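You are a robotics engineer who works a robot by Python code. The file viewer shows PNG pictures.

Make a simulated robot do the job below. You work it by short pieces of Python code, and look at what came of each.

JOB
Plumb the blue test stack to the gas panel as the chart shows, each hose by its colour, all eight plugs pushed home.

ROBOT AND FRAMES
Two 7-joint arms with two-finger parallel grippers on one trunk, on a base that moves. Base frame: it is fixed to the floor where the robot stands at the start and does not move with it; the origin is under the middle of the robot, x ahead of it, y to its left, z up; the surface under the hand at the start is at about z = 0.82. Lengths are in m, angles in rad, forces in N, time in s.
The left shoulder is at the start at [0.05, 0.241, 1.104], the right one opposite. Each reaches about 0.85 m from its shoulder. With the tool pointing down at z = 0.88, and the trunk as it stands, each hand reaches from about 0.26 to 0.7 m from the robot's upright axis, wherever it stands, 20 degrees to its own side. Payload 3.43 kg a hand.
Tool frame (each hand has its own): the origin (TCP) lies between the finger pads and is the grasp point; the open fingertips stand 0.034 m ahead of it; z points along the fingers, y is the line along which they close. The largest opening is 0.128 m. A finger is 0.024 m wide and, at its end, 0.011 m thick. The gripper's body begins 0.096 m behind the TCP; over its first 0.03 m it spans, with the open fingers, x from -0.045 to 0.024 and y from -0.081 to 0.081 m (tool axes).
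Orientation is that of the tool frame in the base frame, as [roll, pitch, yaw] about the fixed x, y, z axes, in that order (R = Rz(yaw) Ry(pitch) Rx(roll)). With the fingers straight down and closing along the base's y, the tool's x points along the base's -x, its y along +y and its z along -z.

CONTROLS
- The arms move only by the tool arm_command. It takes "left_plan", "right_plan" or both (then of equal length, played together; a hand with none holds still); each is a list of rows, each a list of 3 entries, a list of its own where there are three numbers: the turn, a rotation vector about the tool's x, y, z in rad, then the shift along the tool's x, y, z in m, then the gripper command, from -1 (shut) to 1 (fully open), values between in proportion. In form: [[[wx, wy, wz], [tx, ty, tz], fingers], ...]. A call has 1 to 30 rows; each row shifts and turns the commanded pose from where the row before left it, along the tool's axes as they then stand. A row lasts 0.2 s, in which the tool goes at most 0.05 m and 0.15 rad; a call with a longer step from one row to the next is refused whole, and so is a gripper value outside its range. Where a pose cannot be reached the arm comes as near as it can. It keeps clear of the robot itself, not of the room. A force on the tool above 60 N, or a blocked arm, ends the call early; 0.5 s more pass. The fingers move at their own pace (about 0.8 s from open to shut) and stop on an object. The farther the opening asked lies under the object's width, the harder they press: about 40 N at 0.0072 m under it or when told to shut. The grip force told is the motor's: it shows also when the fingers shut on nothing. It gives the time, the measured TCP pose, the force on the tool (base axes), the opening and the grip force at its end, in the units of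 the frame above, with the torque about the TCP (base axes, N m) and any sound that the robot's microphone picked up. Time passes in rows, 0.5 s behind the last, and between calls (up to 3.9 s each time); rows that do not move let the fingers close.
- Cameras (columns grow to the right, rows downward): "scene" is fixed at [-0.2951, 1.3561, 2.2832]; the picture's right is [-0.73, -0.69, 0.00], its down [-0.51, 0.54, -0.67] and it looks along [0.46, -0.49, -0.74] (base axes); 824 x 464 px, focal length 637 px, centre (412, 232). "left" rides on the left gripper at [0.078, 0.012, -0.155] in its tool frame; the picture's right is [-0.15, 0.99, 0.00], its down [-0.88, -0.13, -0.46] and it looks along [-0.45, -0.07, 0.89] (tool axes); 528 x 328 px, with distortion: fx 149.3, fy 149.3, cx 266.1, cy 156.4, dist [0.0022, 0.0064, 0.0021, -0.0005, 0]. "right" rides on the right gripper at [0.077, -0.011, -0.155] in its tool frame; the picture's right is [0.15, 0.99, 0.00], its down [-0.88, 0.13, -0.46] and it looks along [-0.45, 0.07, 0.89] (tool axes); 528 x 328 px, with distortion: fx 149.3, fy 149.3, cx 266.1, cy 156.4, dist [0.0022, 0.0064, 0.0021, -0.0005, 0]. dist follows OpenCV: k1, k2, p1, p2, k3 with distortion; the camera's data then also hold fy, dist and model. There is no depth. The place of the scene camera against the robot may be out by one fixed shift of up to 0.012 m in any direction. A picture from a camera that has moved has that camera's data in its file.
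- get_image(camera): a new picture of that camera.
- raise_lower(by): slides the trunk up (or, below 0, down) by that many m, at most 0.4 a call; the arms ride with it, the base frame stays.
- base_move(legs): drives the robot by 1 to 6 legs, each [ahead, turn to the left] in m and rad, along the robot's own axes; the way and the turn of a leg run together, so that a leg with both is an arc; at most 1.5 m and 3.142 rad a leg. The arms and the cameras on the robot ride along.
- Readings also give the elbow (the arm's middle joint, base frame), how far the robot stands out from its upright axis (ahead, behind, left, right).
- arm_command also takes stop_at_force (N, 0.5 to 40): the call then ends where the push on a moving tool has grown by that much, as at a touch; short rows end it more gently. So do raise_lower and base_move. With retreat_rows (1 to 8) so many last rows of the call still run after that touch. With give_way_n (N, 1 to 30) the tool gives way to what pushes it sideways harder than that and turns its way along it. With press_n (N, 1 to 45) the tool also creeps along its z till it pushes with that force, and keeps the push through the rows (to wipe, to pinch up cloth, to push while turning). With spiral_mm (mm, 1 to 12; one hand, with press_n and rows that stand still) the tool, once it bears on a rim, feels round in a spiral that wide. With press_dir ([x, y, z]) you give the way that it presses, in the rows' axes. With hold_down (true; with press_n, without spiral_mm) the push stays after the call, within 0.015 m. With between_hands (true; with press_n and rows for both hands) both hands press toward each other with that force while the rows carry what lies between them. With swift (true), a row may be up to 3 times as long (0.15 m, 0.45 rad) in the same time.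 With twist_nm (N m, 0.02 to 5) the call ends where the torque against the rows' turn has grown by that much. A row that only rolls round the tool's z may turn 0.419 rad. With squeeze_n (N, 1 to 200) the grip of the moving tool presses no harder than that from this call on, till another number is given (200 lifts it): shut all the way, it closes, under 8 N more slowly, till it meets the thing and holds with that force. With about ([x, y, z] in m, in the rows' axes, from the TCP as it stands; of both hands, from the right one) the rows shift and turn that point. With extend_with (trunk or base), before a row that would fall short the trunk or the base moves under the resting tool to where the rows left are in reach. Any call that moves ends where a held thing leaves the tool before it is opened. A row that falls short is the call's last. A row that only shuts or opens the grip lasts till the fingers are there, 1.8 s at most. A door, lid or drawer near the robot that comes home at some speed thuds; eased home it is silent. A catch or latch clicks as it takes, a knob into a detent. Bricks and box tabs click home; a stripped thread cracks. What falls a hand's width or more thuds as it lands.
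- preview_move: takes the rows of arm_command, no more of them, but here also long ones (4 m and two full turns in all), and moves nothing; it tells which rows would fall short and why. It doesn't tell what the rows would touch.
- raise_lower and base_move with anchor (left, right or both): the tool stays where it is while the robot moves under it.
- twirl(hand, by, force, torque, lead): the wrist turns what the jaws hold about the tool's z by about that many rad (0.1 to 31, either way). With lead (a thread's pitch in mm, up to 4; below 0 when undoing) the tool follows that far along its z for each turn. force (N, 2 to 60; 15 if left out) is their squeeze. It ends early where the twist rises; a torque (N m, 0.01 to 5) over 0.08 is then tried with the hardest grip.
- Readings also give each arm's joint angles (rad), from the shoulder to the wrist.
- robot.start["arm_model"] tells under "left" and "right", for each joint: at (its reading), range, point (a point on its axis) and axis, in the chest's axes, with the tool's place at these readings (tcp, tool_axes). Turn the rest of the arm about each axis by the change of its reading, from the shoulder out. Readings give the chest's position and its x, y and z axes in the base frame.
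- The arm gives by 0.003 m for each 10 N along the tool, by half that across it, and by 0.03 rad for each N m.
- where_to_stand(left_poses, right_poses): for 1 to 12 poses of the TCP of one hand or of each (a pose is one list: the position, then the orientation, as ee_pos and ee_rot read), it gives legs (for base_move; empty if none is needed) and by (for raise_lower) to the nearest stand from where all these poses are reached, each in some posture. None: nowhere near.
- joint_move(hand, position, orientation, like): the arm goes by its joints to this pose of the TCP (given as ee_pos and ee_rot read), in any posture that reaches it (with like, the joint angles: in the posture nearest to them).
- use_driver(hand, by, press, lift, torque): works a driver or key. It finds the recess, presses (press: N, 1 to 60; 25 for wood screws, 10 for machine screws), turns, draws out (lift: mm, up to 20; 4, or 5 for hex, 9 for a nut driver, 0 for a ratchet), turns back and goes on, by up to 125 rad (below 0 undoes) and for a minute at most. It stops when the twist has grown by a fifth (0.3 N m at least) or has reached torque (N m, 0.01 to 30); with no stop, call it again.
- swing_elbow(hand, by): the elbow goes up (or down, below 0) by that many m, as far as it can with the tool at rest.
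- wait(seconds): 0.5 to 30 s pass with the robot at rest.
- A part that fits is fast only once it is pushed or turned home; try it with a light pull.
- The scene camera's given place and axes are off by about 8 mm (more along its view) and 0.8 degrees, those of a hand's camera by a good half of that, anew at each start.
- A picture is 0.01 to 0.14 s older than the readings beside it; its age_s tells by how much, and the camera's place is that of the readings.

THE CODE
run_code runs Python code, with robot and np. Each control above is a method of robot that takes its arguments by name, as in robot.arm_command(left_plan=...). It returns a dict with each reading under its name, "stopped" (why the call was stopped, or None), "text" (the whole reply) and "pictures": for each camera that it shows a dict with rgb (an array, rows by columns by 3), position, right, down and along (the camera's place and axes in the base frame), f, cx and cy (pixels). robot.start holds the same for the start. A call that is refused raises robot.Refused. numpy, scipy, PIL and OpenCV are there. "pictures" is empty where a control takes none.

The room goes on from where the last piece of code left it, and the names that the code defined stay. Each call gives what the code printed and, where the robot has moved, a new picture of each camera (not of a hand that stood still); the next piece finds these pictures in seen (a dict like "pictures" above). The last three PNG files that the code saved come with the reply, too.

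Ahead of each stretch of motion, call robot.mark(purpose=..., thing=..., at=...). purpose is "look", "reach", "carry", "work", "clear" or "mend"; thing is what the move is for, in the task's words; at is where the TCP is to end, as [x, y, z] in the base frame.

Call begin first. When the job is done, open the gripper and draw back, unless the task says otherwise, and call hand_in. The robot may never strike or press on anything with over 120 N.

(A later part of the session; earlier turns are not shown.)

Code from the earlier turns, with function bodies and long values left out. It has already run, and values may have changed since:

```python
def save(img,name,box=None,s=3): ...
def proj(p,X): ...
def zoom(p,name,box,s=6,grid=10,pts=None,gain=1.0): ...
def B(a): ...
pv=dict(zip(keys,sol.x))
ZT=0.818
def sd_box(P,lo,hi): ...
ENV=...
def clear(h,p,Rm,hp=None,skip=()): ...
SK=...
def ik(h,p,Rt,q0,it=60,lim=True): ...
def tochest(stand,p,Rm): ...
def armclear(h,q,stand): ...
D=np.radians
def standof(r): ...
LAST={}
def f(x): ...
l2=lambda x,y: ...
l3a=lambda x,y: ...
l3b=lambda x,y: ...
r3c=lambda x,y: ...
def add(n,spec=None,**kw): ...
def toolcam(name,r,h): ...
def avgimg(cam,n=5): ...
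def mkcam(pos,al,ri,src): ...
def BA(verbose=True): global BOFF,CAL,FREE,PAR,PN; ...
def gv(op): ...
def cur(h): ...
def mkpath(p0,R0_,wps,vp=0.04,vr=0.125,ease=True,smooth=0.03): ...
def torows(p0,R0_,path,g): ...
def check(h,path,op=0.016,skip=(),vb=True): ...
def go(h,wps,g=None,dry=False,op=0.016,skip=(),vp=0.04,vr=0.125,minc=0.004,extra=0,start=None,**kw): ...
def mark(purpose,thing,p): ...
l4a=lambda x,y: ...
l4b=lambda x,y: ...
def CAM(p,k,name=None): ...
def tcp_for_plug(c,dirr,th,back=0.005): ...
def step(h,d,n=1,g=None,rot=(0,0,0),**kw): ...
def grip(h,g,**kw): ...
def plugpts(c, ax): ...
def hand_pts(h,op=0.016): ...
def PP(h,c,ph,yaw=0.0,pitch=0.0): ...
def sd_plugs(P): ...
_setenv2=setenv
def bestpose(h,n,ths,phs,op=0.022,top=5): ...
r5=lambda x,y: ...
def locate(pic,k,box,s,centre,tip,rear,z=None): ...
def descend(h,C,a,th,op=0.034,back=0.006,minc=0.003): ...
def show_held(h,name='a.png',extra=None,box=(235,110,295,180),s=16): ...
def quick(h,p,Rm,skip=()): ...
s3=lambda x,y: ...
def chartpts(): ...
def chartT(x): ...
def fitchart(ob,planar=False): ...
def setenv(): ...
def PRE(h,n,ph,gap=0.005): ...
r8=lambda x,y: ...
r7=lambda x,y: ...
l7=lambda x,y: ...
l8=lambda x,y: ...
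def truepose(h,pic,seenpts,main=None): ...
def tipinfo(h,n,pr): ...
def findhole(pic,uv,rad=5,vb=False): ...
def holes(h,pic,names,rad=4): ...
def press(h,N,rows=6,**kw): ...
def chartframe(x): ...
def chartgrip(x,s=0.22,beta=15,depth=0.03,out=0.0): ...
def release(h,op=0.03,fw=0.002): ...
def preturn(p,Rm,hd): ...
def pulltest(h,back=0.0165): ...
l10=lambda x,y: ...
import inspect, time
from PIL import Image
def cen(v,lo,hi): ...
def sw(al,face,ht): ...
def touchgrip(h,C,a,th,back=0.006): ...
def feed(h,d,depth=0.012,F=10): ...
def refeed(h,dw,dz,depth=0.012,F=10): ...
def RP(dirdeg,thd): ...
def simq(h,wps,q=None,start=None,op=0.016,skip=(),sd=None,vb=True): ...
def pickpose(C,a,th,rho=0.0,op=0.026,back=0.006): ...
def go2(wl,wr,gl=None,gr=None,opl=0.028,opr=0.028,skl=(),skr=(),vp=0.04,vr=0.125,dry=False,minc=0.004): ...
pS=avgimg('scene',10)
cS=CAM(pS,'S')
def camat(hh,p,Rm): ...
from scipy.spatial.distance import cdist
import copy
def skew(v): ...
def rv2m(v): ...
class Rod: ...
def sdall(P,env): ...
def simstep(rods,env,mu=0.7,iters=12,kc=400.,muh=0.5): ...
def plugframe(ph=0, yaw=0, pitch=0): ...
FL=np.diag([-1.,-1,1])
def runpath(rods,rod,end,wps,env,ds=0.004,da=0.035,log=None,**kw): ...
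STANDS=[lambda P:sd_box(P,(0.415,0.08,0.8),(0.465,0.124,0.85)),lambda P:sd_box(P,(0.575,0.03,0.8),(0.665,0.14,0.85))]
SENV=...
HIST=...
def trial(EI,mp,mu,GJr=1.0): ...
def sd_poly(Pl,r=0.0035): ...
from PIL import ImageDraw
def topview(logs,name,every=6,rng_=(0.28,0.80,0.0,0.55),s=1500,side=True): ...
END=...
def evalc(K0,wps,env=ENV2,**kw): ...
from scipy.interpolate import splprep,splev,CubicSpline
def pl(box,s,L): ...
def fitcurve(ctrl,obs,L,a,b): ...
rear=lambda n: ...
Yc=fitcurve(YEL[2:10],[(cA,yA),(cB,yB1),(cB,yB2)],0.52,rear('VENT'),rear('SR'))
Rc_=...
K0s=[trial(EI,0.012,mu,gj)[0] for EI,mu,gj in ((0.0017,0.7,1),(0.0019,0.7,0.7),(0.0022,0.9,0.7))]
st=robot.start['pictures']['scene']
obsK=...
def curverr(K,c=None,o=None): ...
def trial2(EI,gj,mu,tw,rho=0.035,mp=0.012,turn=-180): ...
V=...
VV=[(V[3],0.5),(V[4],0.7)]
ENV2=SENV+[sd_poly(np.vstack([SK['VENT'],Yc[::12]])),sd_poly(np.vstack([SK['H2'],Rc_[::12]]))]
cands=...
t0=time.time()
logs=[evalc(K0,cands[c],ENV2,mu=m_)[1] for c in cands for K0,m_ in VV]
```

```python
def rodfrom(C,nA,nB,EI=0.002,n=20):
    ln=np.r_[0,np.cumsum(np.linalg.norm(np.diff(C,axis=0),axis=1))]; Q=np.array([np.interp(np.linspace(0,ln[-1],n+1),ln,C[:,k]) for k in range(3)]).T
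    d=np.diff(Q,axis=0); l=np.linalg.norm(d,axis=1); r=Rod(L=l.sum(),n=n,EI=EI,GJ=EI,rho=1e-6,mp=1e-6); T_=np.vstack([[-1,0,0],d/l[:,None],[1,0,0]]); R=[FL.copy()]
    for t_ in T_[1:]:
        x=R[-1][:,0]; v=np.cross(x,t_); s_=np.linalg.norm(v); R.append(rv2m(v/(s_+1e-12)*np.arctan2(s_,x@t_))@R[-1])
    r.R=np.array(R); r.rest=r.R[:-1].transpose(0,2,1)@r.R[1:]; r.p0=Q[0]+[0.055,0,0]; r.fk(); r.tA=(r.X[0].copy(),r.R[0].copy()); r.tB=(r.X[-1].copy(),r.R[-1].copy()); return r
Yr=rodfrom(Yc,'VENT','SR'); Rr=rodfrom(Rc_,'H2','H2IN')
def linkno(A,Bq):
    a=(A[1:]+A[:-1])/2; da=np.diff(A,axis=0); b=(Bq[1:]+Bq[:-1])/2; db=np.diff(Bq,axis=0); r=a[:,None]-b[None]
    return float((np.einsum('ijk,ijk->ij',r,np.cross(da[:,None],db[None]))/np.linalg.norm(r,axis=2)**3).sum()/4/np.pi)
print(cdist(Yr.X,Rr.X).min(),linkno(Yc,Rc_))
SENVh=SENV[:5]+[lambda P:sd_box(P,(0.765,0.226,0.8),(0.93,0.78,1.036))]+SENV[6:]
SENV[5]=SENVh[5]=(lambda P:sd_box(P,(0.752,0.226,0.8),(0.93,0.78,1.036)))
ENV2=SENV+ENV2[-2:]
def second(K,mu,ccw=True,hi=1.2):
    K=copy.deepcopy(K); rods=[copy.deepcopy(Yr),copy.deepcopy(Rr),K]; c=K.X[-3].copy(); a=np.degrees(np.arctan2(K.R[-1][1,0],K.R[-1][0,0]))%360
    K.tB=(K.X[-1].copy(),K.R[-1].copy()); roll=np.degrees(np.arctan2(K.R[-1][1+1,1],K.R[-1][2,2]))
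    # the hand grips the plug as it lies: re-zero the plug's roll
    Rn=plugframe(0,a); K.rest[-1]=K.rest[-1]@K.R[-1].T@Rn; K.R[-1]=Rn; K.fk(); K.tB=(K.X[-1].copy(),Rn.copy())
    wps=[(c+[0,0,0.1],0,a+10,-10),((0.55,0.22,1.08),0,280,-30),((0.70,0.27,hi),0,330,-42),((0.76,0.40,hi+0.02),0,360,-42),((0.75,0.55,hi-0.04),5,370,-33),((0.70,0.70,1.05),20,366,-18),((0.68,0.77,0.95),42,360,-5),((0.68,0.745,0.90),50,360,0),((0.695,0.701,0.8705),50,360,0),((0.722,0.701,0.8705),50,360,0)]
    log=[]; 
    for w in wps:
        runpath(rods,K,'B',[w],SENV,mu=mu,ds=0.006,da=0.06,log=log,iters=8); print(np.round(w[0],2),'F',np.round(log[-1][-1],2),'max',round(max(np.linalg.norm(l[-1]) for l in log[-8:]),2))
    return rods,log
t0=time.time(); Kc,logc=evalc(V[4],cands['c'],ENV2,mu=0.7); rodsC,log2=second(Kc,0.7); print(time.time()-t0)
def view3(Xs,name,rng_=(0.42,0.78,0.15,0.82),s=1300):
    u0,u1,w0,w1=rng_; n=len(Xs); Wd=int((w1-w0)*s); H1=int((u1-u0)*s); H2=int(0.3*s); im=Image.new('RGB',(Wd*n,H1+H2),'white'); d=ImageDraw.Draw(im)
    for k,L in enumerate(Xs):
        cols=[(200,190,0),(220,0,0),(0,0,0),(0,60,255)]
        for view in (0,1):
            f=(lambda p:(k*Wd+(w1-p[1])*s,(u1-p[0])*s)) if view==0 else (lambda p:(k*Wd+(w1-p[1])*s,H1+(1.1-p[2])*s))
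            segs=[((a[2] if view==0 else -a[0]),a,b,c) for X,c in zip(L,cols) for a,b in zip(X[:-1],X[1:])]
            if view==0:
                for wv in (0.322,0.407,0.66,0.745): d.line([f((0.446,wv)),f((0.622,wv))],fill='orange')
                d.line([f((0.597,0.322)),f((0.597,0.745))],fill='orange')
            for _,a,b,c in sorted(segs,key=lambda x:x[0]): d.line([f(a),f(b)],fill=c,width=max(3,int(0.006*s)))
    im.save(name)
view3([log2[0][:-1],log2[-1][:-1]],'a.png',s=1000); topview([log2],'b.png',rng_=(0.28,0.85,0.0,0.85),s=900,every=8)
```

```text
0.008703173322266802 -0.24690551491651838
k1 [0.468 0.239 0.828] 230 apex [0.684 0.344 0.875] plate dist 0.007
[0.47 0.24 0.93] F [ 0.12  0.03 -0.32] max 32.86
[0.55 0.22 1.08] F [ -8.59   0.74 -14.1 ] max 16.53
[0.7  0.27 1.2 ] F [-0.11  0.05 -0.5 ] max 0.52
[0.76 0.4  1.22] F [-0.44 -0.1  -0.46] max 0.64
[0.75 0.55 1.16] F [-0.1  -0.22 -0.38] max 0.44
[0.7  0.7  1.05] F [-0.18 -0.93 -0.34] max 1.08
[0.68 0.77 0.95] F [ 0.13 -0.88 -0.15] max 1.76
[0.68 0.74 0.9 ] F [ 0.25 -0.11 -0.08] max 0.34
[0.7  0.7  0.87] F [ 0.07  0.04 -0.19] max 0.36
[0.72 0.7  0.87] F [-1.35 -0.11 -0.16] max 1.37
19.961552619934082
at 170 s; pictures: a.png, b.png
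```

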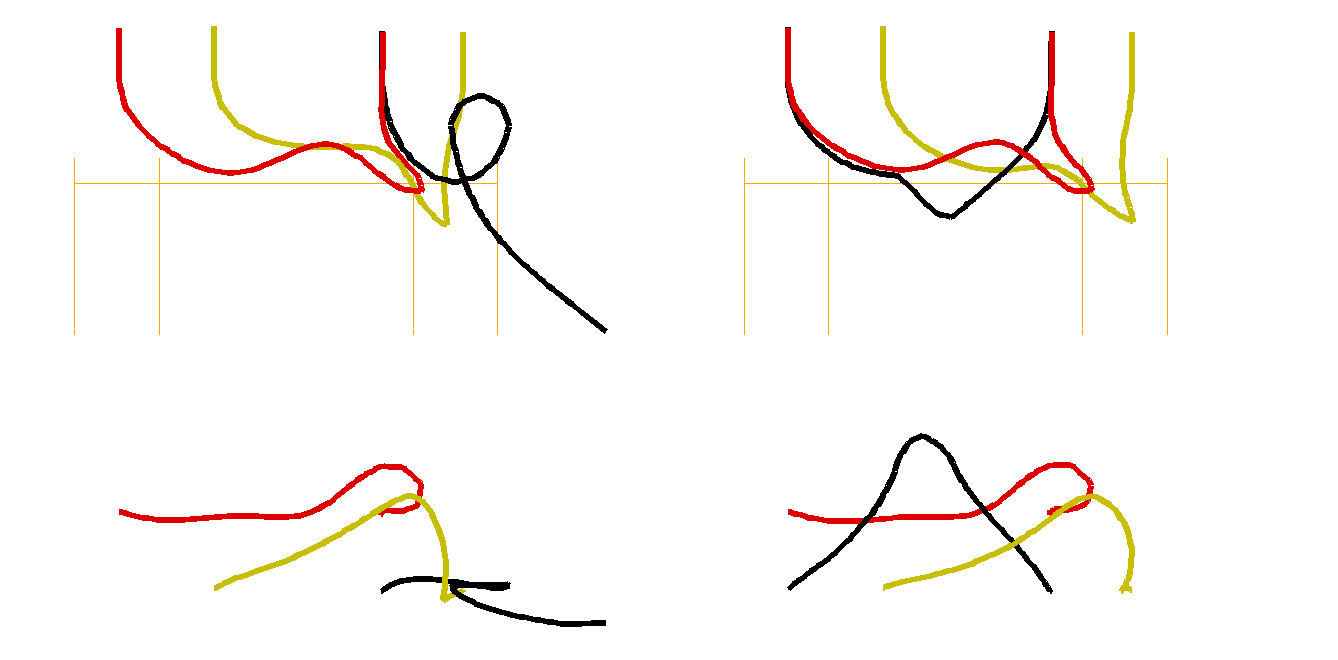

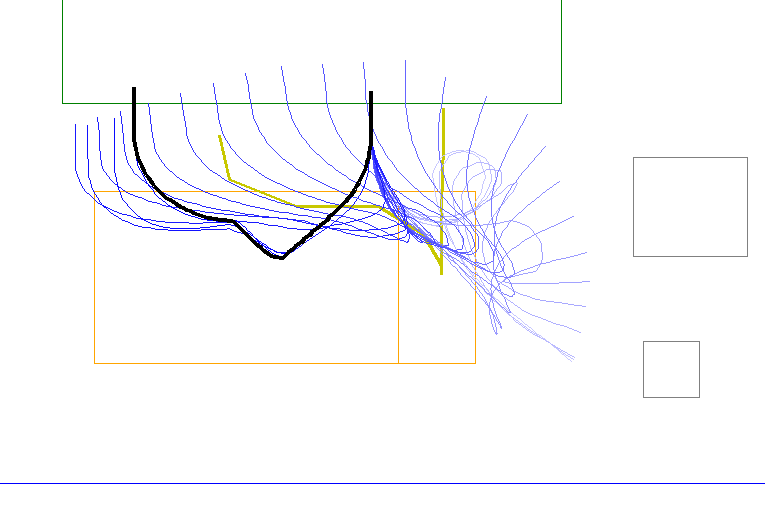

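```python
src=inspect.getsource(simstep).replace("N=kc*pen[i,j]","N=KH*pen[i,j]").replace("Jd.T@(kc*np.outer","Jd.T@(KH*np.outer").replace("+0.001-dm","+0.002-dm").replace("0.002/(mx","0.0015/(mx")
KH=1500.; exec(src)
def second(K,mu,wps=None,hi=1.2,rods0=None):
    K=copy.deepcopy(K); rods=(copy.deepcopy(rods0) if rods0 else [copy.deepcopy(Yr),copy.deepcopy(Rr)])+[K]; c=K.X[-3].copy(); a=np.degrees(np.arctan2(K.R[-1][1,0],K.R[-1][0,0]))%360
    x=K.R[-1][:,0]; Rn=plugframe(0,a,-np.degrees(np.arcsin(x[2]))); K.rest[-1]=K.rest[-1]@K.R[-1].T@Rn; K.R[-1]=Rn; K.fk(); K.tB=(K.X[-1].copy(),Rn.copy())
    wps=[(c+[0,0,0.1],0,a+10,-10)]+(wps or [((0.55,0.22,1.08),0,280,-30),((0.70,0.27,hi),0,330,-42),((0.76,0.40,hi+0.02),0,360,-42),((0.75,0.55,hi-0.04),5,370,-33),((0.70,0.70,1.05),20,366,-18),((0.68,0.76,0.95),42,360,-5),((0.68,0.745,0.90),50,360,0),((0.695,0.701,0.8705),50,360,0),((0.722,0.701,0.8705),50,360,0)])
    log=[]; ends=[]
    for w in wps:
        n0=len(log); runpath(rods,K,'B',[w],SENV,mu=mu,ds=0.005,da=0.04,log=log,iters=10); ends.append(len(log)-1); print(np.round(w[0],2),'F',np.round(log[-1][-1],2),'max',round(max(np.linalg.norm(l[-1]) for l in log[n0:]),2))
    return rods,log,ends
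t0=time.time(); rodsC,log2,ends=second(Kc,0.7); print(time.time()-t0)
view3([log2[i][:-1] for i in (ends[4],ends[6],ends[-1])],'a.png',s=900)
```

```text
[0.47 0.24 0.93] F [ 0.17  0.05 -0.33] max 40.85
[0.55 0.22 1.08] F [-3.12  0.22 -5.29] max 6.14
[0.7  0.27 1.2 ] F [-0.12  0.05 -0.49] max 2.58
[0.76 0.4  1.22] F [-0.25 -0.04 -0.46] max 0.52
[0.75 0.55 1.16] F [-0.12 -0.22 -0.38] max 0.49
[0.7  0.7  1.05] F [-0.32 -1.04 -0.38] max 1.23
[0.68 0.76 0.95] F [-0.02 -0.94 -0.17] max 1.73
[0.68 0.74 0.9 ] F [-0.02 -0.18 -0.13] max 0.8
[0.7  0.7  0.87] F [ 0.21 -0.03 -0.16] max 0.53
[0.72 0.7  0.87] F [-1.43 -0.15 -0.09] max 1.44
23.210963010787964
at 170 s; pictures: a.png
```

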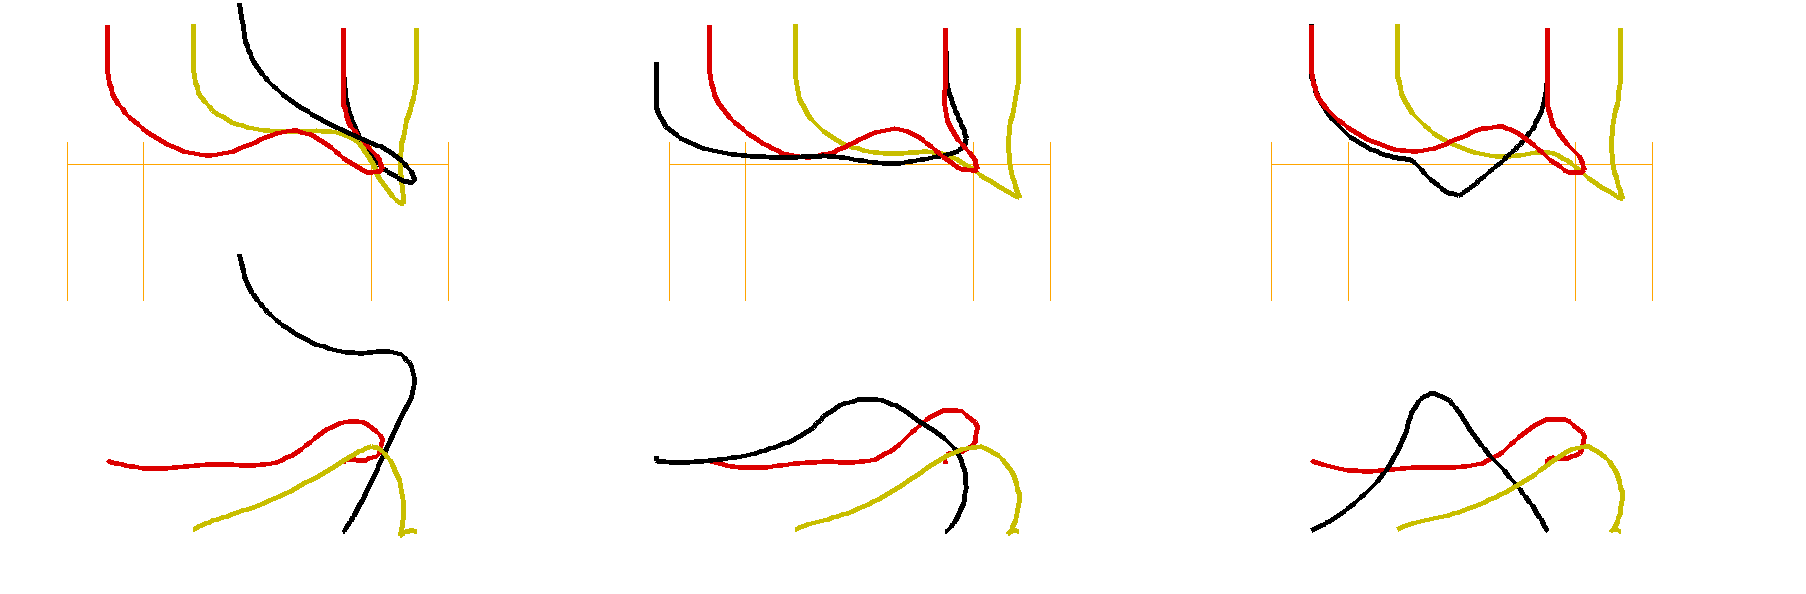

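```python
for i in range(ends[4],ends[6]+1,4):
    Y_,R_,K_,F_=log2[i]; print(i,round(cdist(K_,Y_).min()*1000,1),round(cdist(K_,R_).min()*1000,1),round(linkno(K_,Y_),2),round(linkno(K_,R_),2),np.round(F_,2),round(np.abs(R_-Rr.X).max(),3))
view3([log2[i][:-1] for i in (ends[4]+12,ends[4]+24,ends[5])],'a.png',rng_=(0.52,0.75,0.33,0.60),s=2200)
```

```text
156 11.1 8.5 -0.39 0.32 [-0.12 -0.22 -0.38] 0.003
160 10.7 8.5 -0.39 0.33 [-0.11 -0.25 -0.36] 0.003
164 10.3 8.5 -0.4 0.34 [-0.11 -0.29 -0.35] 0.003
168 10.0 8.4 -0.4 0.34 [-0.12 -0.34 -0.35] 0.003
172 9.7 8.3 -0.4 0.35 [-0.12 -0.4  -0.34] 0.004
176 9.4 8.3 -0.4 0.35 [-0.13 -0.47 -0.33] 0.005
180 8.4 8.5 -0.41 0.35 [-0.13 -0.51 -0.33] 0.005
184 8.4 8.5 -0.41 0.35 [-0.16 -0.63 -0.33] 0.005
188 8.3 8.4 -0.42 0.35 [-0.2  -0.86 -0.34] 0.007
192 8.2 8.3 -0.42 0.34 [-0.24 -1.1  -0.34] 0.009
196 8.2 8.4 -0.43 0.33 [-0.17 -1.04 -0.3 ] 0.009
200 8.2 8.4 -0.43 0.32 [-0.17 -1.19 -0.31] 0.009
204 8.0 8.6 -0.44 0.3 [-0.19 -1.35 -0.22] 0.01
208 7.8 8.5 -0.44 0.28 [-0.2  -1.67 -0.22] 0.012
212 8.0 8.3 -0.45 0.24 [-0.13 -1.59 -0.14] 0.014
216 8.0 8.0 -0.45 0.19 [-0.03 -1.35 -0.07] 0.015
at 170 s; pictures: a.png
```

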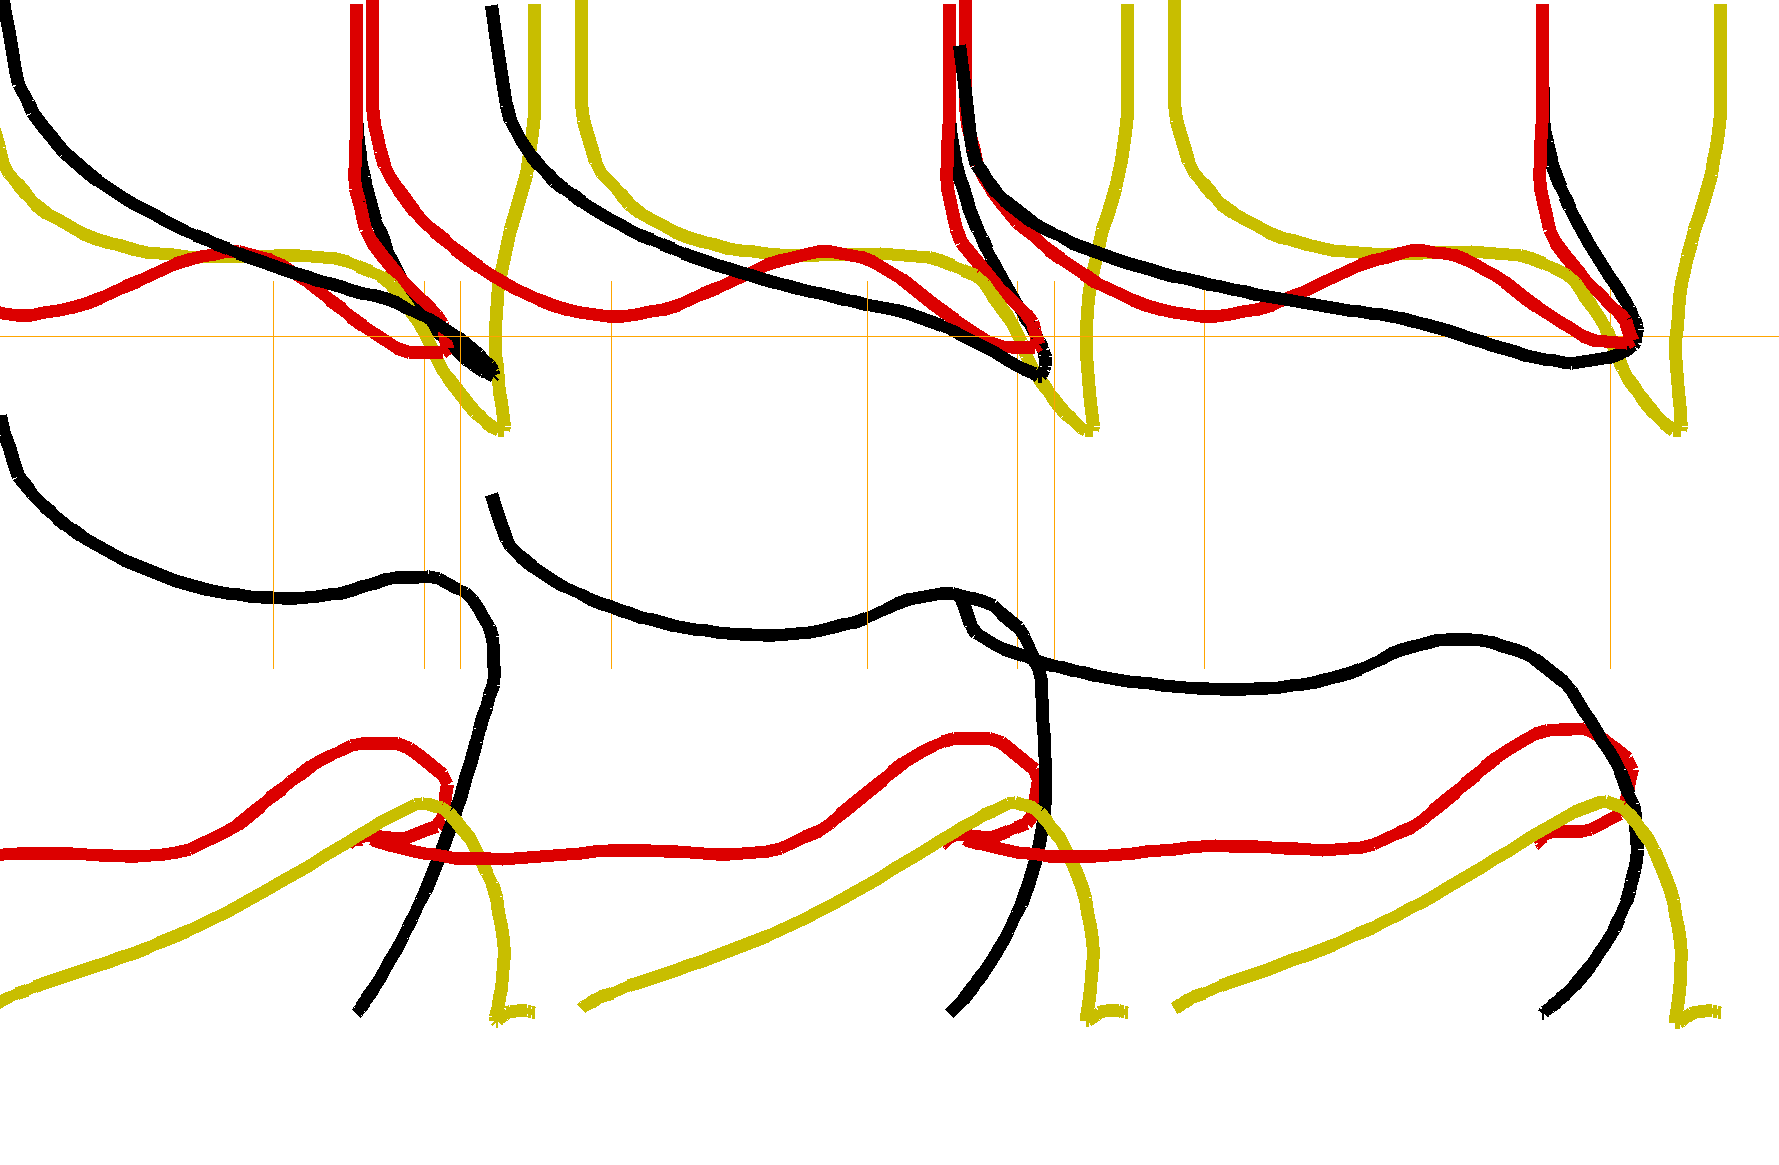

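```python
Cc=np.array([(0.693,0.438,0.945),(0.655,0.441,0.953),(0.624,0.437,0.961),(0.599,0.421,0.952),(0.588,0.403,0.950),(0.584,0.392,0.966),(0.588,0.405,0.985),(0.605,0.441,0.991),(0.632,0.477,0.967),(0.633,0.514,0.944),(0.614,0.556,0.941),(0.607,0.601,0.941),(0.624,0.644,0.937),(0.655,0.682,0.941),(0.698,0.701,0.946)])
t_=np.r_[0,np.cumsum(np.linalg.norm(np.diff(Cc,axis=0),axis=1))]; Rc2=CubicSpline(t_,Cc,bc_type=((1,[-1,0,0]),(1,[1,0,0])))(np.linspace(0,t_[-1],200))
Rr=rodfrom(Rc2,'H2','H2IN',n=28); print(t_[-1],cdist(Yr.X,Rr.X).min(),linkno(Yr.X,Rr.X))
W2=[((0.55,0.22,1.08),0,280,-30),((0.70,0.27,1.18),0,330,-42),((0.75,0.40,1.20),0,360,-42),((0.73,0.55,1.14),5,370,-30),((0.69,0.68,1.04),20,370,-15),((0.675,0.735,0.96),42,368,-5),((0.68,0.73,0.90),50,362,0),((0.695,0.701,0.8705),50,360,0),((0.722,0.701,0.8705),50,360,0)]
t0=time.time(); rodsC,log2,ends=second(Kc,0.7,W2); print(time.time()-t0)
view3([log2[i][:-1] for i in (ends[4],ends[6],ends[-1])],'a.png',s=900)
```

```text
0.5360760712022522 0.00832862939003617 -1.2600522440796638
[0.47 0.24 0.93] F [ 0.17  0.05 -0.34] max 32.72
[0.55 0.22 1.08] F [-2.78  0.17 -4.72] max 5.48
[0.7  0.27 1.18] F [-0.12  0.04 -0.47] max 2.53
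[0.75 0.4  1.2 ] F [-0.15 -0.06 -0.44] max 0.48
[0.73 0.55 1.14] F [-0.09 -0.25 -0.35] max 0.51
[0.69 0.68 1.04] F [-0.21 -1.51 -0.32] max 1.56
[0.68 0.74 0.96] F [-0.63 -3.92  0.26] max 3.98
[0.68 0.73 0.9 ] F [-0.35 -2.42  0.48] max 3.28
[0.7  0.7  0.87] F [-0.37 -1.39  0.48] max 2.29
[0.72 0.7  0.87] F [-2.11 -1.96  0.44] max 2.91
23.724226713180542
at 170 s; pictures: a.png
```

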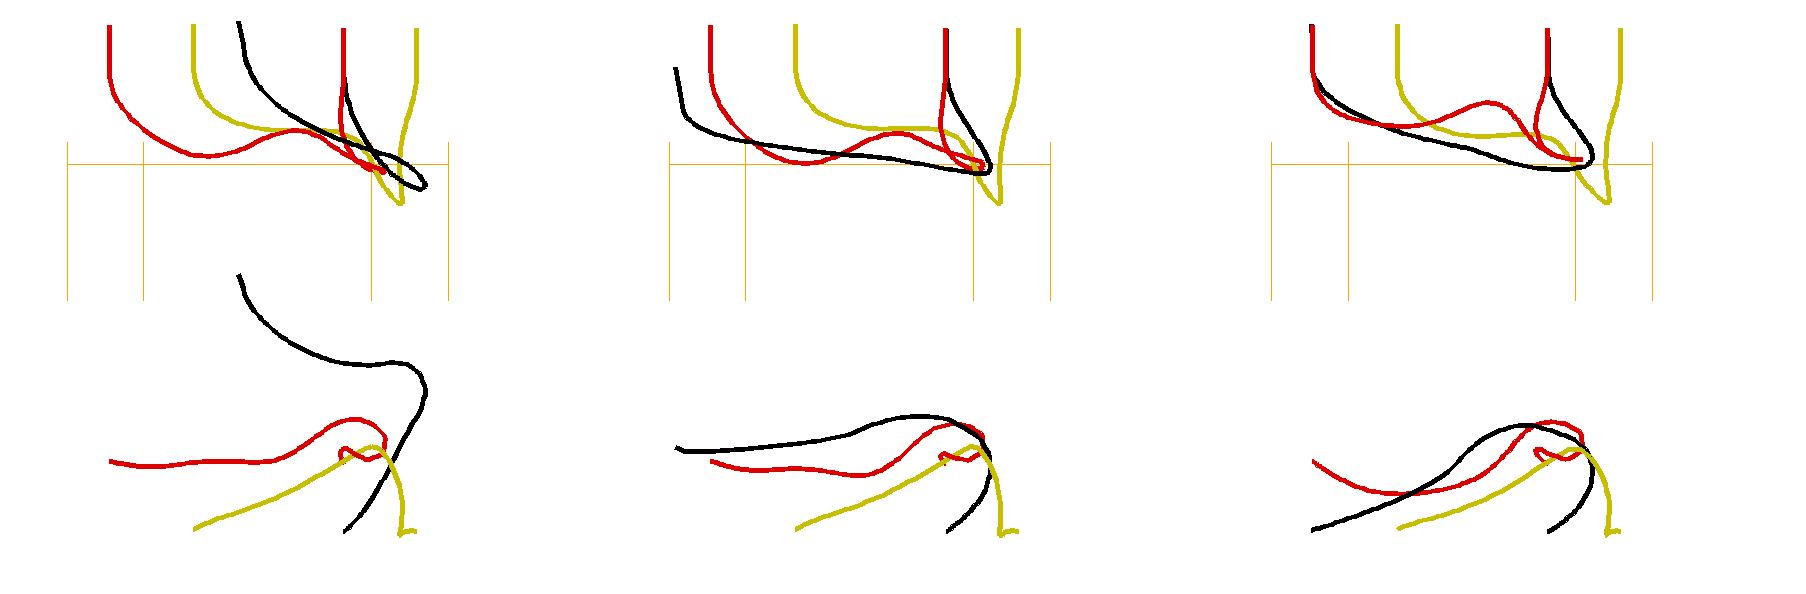

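```python
ENV2=SENV+[sd_poly(np.vstack([SK['VENT'],Yc[::12]])),sd_poly(np.vstack([SK['H2'],Rc2[::8]]))]
cands.update({'e':[((0.65,0.29,1.11),-5,35,-38),((0.71,0.36,1.09),0,10,-30),((0.715,0.47,1.09),0,10,-25),((0.69,0.38,1.03),-25,0,-18)]+END,
'f':[((0.65,0.29,1.11),-5,35,-38),((0.71,0.36,1.09),0,10,-30),((0.715,0.47,1.09),0,15,-25),((0.70,0.36,1.04),-20,20,-18),((0.68,0.28,0.96),-40,25,-8),((0.68,0.33,0.925),-50,10,0)]+END[1:],
'g':[((0.65,0.29,1.11),-5,50,-38),((0.71,0.36,1.09),0,40,-30),((0.715,0.48,1.10),0,40,-25),((0.70,0.36,1.04),-20,30,-18),((0.68,0.30,0.96),-40,25,-8),((0.68,0.34,0.925),-50,10,0)]+END[1:]})
t0=time.time(); RES={(c,i):evalc(K0,cands[c],ENV2,mu=m_) for c in 'efg' for i,(K0,m_) in enumerate(VV)}; print(time.time()-t0)
topview([v[1] for v in RES.values()],'a.png',s=560)
```

```text
k1 [0.449 0.201 0.827] 227 apex [0.664 0.331 0.822] plate dist 0.009
k1 [0.446 0.201 0.827] 228 apex [0.66  0.334 0.822] plate dist 0.007
k1 [0.452 0.201 0.827] 227 apex [0.666 0.331 0.822] plate dist 0.009
k1 [0.449 0.2   0.827] 227 apex [0.664 0.335 0.822] plate dist 0.007
k1 [0.467 0.203 0.827] 226 apex [0.685 0.321 0.825] plate dist 0.009
k1 [0.464 0.202 0.827] 225 apex [0.683 0.33  0.823] plate dist 0.007
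26.75041913986206
at 170 s; pictures: a.png
```

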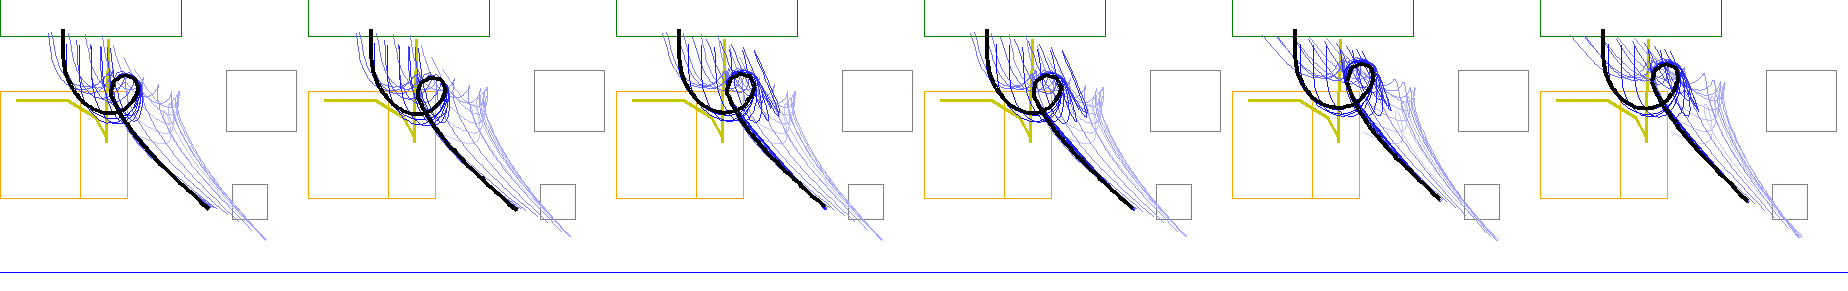

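```python
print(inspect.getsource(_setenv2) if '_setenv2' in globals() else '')
ENV['fixture']=lambda P:np.minimum(np.minimum(sd_box(P,(0.405,0.07,0.8),(0.474,0.138,0.854)),sd_box(P,(0.56,-0.3,0.8),(0.69,0.152,0.86))),np.minimum(sd_box(P,(0.41,0.07,0.8),(0.6,0.13,0.828)),sd_box(P,(0.37,-0.3,0.8),(0.69,0.045,0.89))))
_fix=ENV['fixture']
for c_,dd in (((0.447,0.20),228),((0.447,0.20),212),((0.447,0.20),205),((0.43,0.175),222),((0.43,0.175),205),((0.455,0.185),192),((0.468,0.235),228),((0.468,0.235),205)):
    p,Rm,zc_=pickpose(c_,D(dd),D(19),0,0.032)
    q=simq('left',[((0.42,0.45,1.08),RP(-110,12)),(p+[0,0,0.06],Rm),(p,Rm)],vb=False)
    qq,e=ik('left',*tochest(standof(LAST),p,Rm),q)
    print(c_,dd,[(round(c[0],3),c[1],c[2]) for c in clear('left',p,Rm,hand_pts('left',0.032),[('fing','table')])[:2]],armclear('left',qq,standof(LAST))[0],round(e,4),np.round(qq,2))
```

```text
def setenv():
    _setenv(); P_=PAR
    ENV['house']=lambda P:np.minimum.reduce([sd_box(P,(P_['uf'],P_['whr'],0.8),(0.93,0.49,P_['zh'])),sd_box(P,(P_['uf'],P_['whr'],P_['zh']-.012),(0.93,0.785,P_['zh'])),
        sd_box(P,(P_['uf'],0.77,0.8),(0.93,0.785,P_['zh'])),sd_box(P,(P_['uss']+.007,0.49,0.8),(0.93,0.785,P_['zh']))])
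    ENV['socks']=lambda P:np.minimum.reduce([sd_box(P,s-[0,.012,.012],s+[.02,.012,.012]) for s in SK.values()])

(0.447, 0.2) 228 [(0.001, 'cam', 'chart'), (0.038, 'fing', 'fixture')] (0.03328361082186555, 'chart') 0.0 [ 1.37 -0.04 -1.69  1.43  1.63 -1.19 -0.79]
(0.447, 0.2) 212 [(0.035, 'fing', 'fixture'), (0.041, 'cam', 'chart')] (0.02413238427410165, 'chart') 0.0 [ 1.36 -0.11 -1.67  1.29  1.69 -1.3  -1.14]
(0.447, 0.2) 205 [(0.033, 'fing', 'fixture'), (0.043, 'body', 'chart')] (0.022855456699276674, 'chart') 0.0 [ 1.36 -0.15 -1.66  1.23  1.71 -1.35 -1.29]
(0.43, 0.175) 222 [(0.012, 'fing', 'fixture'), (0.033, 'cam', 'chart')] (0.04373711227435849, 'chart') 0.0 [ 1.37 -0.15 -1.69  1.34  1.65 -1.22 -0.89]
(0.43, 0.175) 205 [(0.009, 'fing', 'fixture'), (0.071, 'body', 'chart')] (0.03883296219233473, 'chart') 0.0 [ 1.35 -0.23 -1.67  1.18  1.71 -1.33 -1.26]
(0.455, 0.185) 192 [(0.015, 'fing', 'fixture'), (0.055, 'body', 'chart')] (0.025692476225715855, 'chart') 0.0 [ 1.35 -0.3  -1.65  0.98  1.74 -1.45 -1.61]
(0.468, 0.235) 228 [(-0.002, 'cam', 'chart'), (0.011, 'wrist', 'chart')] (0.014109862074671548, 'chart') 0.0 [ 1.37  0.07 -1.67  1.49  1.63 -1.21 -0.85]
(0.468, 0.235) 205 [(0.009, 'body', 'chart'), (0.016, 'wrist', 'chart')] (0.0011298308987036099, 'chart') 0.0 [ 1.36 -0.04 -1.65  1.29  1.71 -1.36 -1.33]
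at 170 s; pictures: none, as the robot has not moved
```

```python
h='right'
r=go(h,[PP(h,(0.65,0.285,1.11),-5,35,-38),PP(h,(0.71,0.35,1.09),0,10,-30),PP(h,(0.715,0.40,1.09),0,10,-27)],vp=0.025,vr=0.1)
pR=avgimg('right',4); save(pR['rgb'],'r.png',None,3); pS=avgimg('scene',8); zoom(pS,'a.png',(405,160,525,260),9,gain=1.3)
```

```text
n 14 hand (0.0386, 'fing', 'chart', 4) arm (0.113, 'gusR', 13) ikerr 0.0 q [ 1.57  0.13 -1.23  1.57  0.93 -1.6   1.07] el [0.46 0.1  1.19]
| right joints allow a turn about the tool's z of: [2.443, -4.189]
t 173.3 stand [ 0.1255  0.3838 -0.071   1.1872]
right p [0.6905 0.3968 1.1097] F [-0.6 -0.2 -0.5] M [ 0.04 -0.01  0.02] w 0.0141 g 39.7 q [ 1.55  0.13 -1.22  1.58  0.91 -1.61  1.06] el [0.467 0.099 1.187]
err [-0.2  1.1 -0.7] mm [-0.06 -0.29  0.31] deg
at 174 s; pictures: scene, right, r.png, a.png
```

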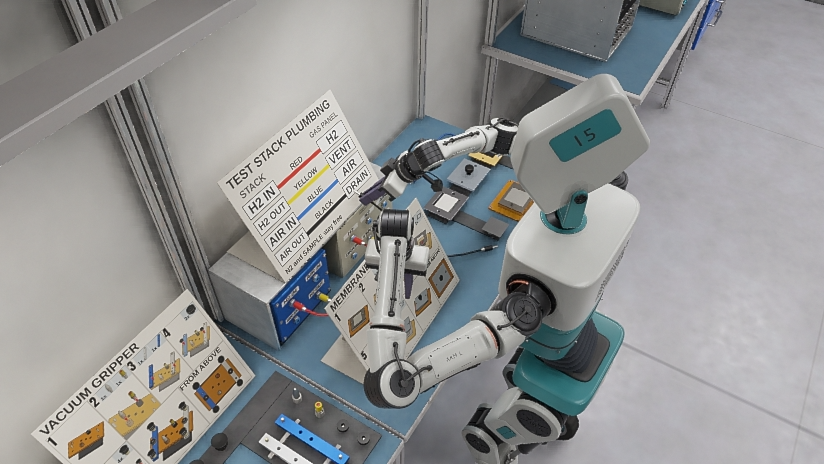

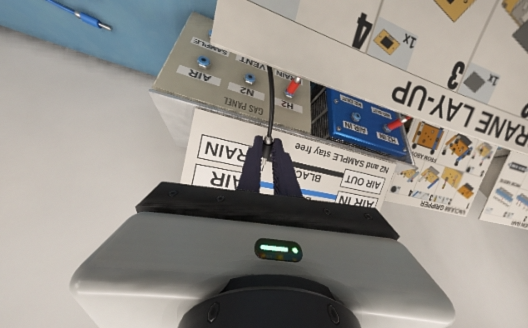

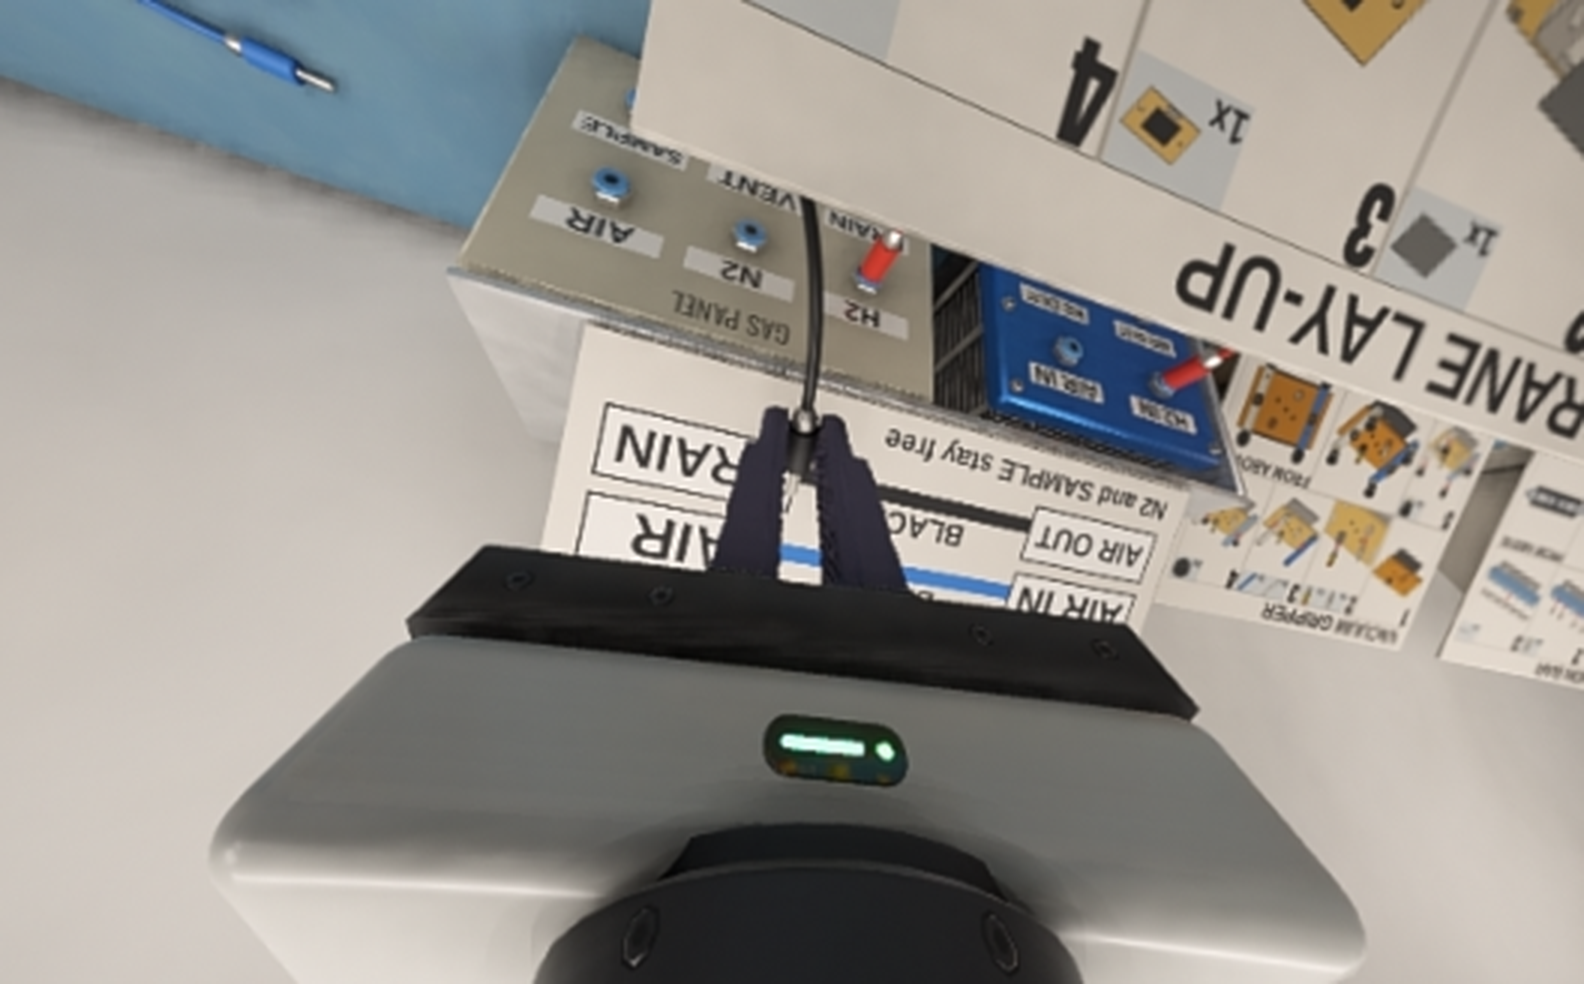

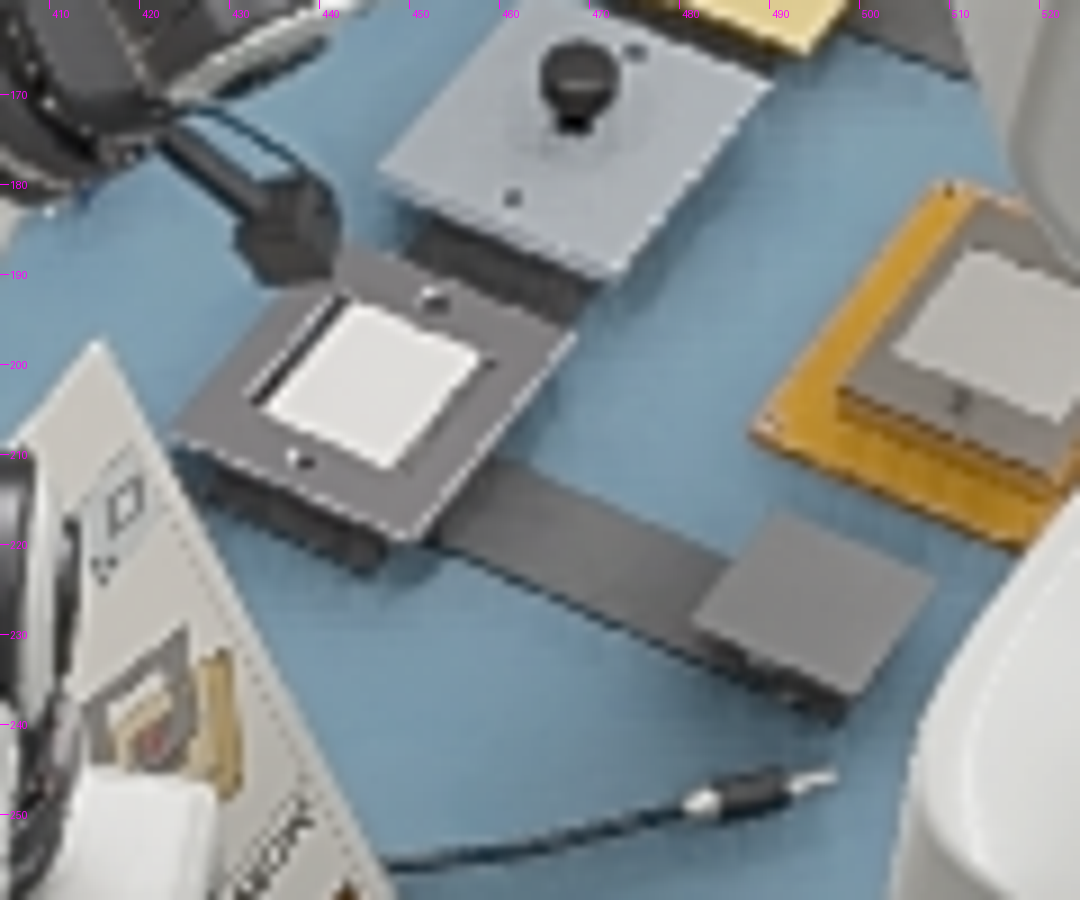

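```python
k1,a1=locate(pS,'S',(405,160,525,260),9,(753,791),(835,774),(684,806))
done=[((0.65,0.285,1.11),-5,35,-38),((0.71,0.35,1.09),0,10,-30),((0.715,0.40,1.09),0,10,-27)]
VV2=[(evalc(K0,done,ENV2,mu=m_)[0],m_) for K0,m_ in VV]
cS=CAM(pS,'S'); zoom(pS,'b.png',(405,160,525,260),9,gain=1.3,pts=[q for K,_ in VV2 for q in proj(cS,K.X[::3]@B(pv['a']).T)])
c2={'h':[((0.69,0.37,1.03),-25,2,-18)]+END,'i':[((0.715,0.44,1.09),0,10,-25),((0.69,0.38,1.03),-25,2,-18)]+END}
RES={(c,i):evalc(K0,c2[c],ENV2,mu=m_) for c in c2 for i,(K0,m_) in enumerate(VV2)}
topview([v[1] for v in RES.values()],'a.png',s=800)
```

```text
centre [0.4264 0.1728 0.8269] dir -133.5568134197045 tip-centre 0.02938331498060913 centre-rear 0.02469916686697861
k1 [0.44  0.172 0.827] 228 apex [0.657 0.332 0.846] plate dist 0.009
k1 [0.437 0.17  0.827] 228 apex [0.655 0.327 0.849] plate dist 0.007
k1 [0.443 0.181 0.827] 232 apex [0.65  0.309 0.824] plate dist 0.026
k1 [0.44  0.179 0.827] 232 apex [0.648 0.31  0.83 ] plate dist 0.026
k1 [0.45  0.197 0.827] 229 apex [0.66  0.337 0.822] plate dist 0.028
k1 [0.447 0.198 0.827] 229 apex [0.656 0.34  0.822] plate dist 0.028
at 174 s; pictures: b.png, a.png
```

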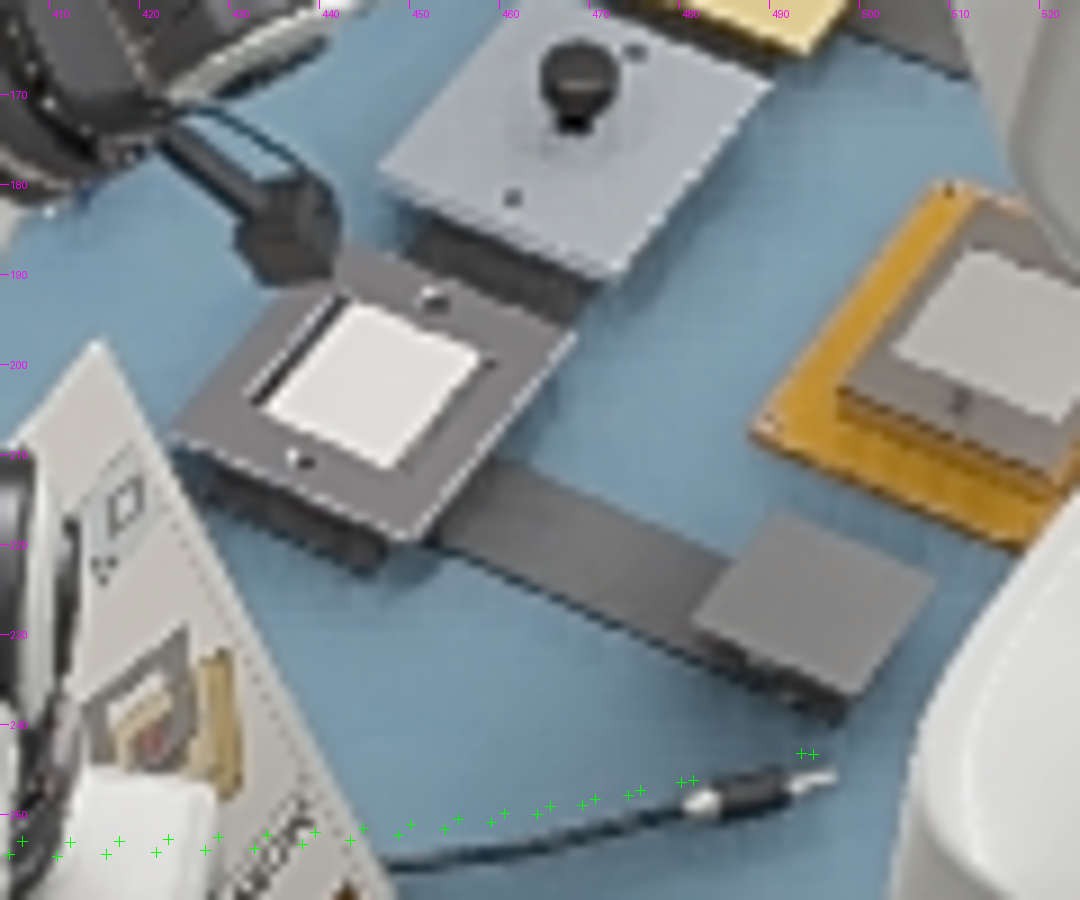

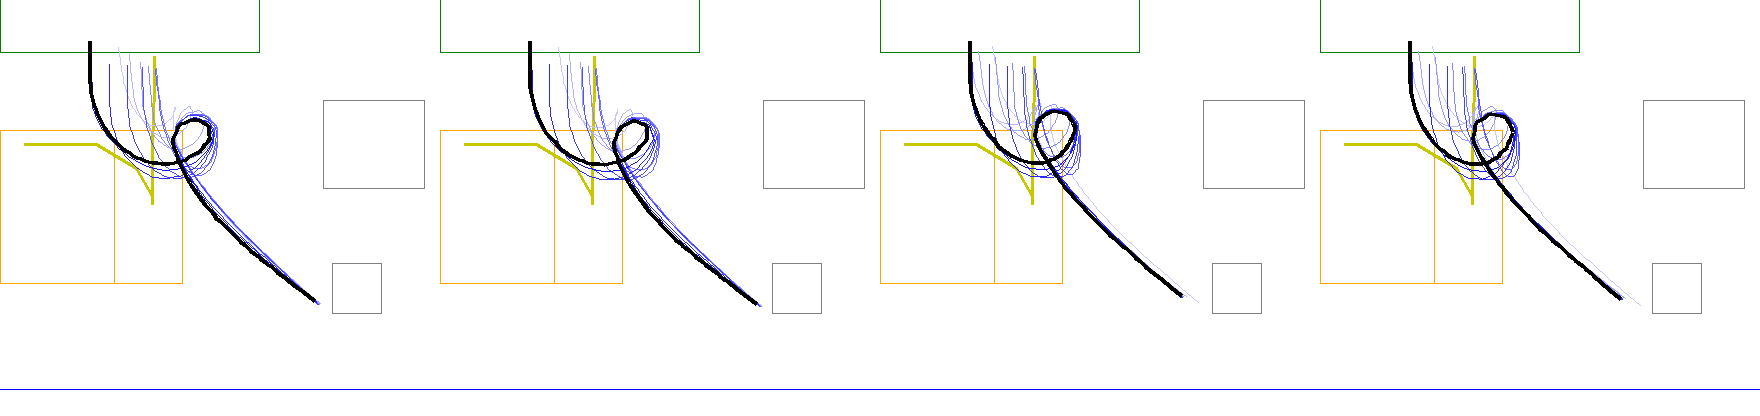

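```python
HOSES=[sd_poly(Yc[::12]),sd_poly(Rc2[::8])]
ENV['hoses']=lambda P:np.minimum.reduce([f(P) for f in HOSES])
wps=[PP(h,(0.715,0.435,1.088),0,9,-25),PP(h,(0.695,0.375,1.035),-22,3,-18),PP(h,(0.684,0.345,0.965),-42,5,-8),PP(h,(0.689,0.385,0.914),-52,0,0),PP(h,(0.690,0.420,0.884),-52,0,0)]
q=simq(h,wps+[PRE(h,'DRAIN',-52,0.008)])
r=go(h,wps,vp=0.022,vr=0.09)
pR=show_held(h,'b.png',extra=[SK['DRAIN']],box=(235,125,295,195)); save(pR['rgb'],'r.png',None,3); pS=avgimg('scene',8); zoom(pS,'a.png',(405,160,525,290),8,gain=1.3)
```

```text
[0.691 0.431 1.109] hand (0.038, 'fing', 'pchart') arm (0.106, 'gusR') err 0.0 q [ 1.58  0.   -1.23  1.44  0.92 -1.62  1.08] el [0.47 0.14 1.2 ]
[0.675 0.363 1.057] hand (0.026, 'fing', 'house') arm (0.101, 'gusR') err 0.0 q [ 1.3   0.36 -1.05  1.72  1.07 -1.42  1.06] el [0.44 0.03 1.12]
[0.67  0.324 0.985] hand (0.018, 'body', 'chart') arm (0.114, 'chart') err 0.0 q [ 1.02  0.53 -0.9   1.61  1.42 -1.17  0.7 ] el [ 0.39 -0.02  1.05]
[0.676 0.362 0.932] hand (0.021, 'body', 'chart') arm (0.082, 'house') err 0.0 q [ 0.9   0.43 -0.89  1.47  1.47 -1.04  0.7 ] el [0.38 0.01 1.02]
[0.677 0.397 0.902] hand (0.016, 'fing', 'hoses') arm (0.067, 'house') err 0.0 q [ 0.88  0.34 -0.94  1.39  1.42 -0.98  0.69] el [0.39 0.03 1.01]
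[0.678 0.415 0.887] hand (0.011, 'cam', 'chart') arm (0.055, 'chart') err 0.0 q [ 0.87  0.29 -0.96  1.35  1.39 -0.95  0.68] el [0.39 0.05 1.  ]
n 17 hand (0.0156, 'body', 'chart', 10) arm (0.067, 'house', 16) ikerr 0.0002 q [ 0.87  0.34 -0.94  1.4   1.42 -0.98  0.69] el [0.39 0.03 1.01]
| right joints allow a turn about the tool's z of: [2.618, -3.665]
t 177.6 stand [ 0.1244  0.3846 -0.071   1.1892]
right p [0.6775 0.3979 0.9045] F [0.2 0.1 0.6] M [-0.02  0.    0.02] w 0.0141 g 40.0 q [ 0.86  0.33 -0.92  1.39  1.4  -1.    0.68] el [0.386 0.037 1.007]
err [0.3 1.1 2.4] mm [-0.14  0.02 -0.05] deg
at 178 s; pictures: scene, right, b.png, r.png, a.png
```

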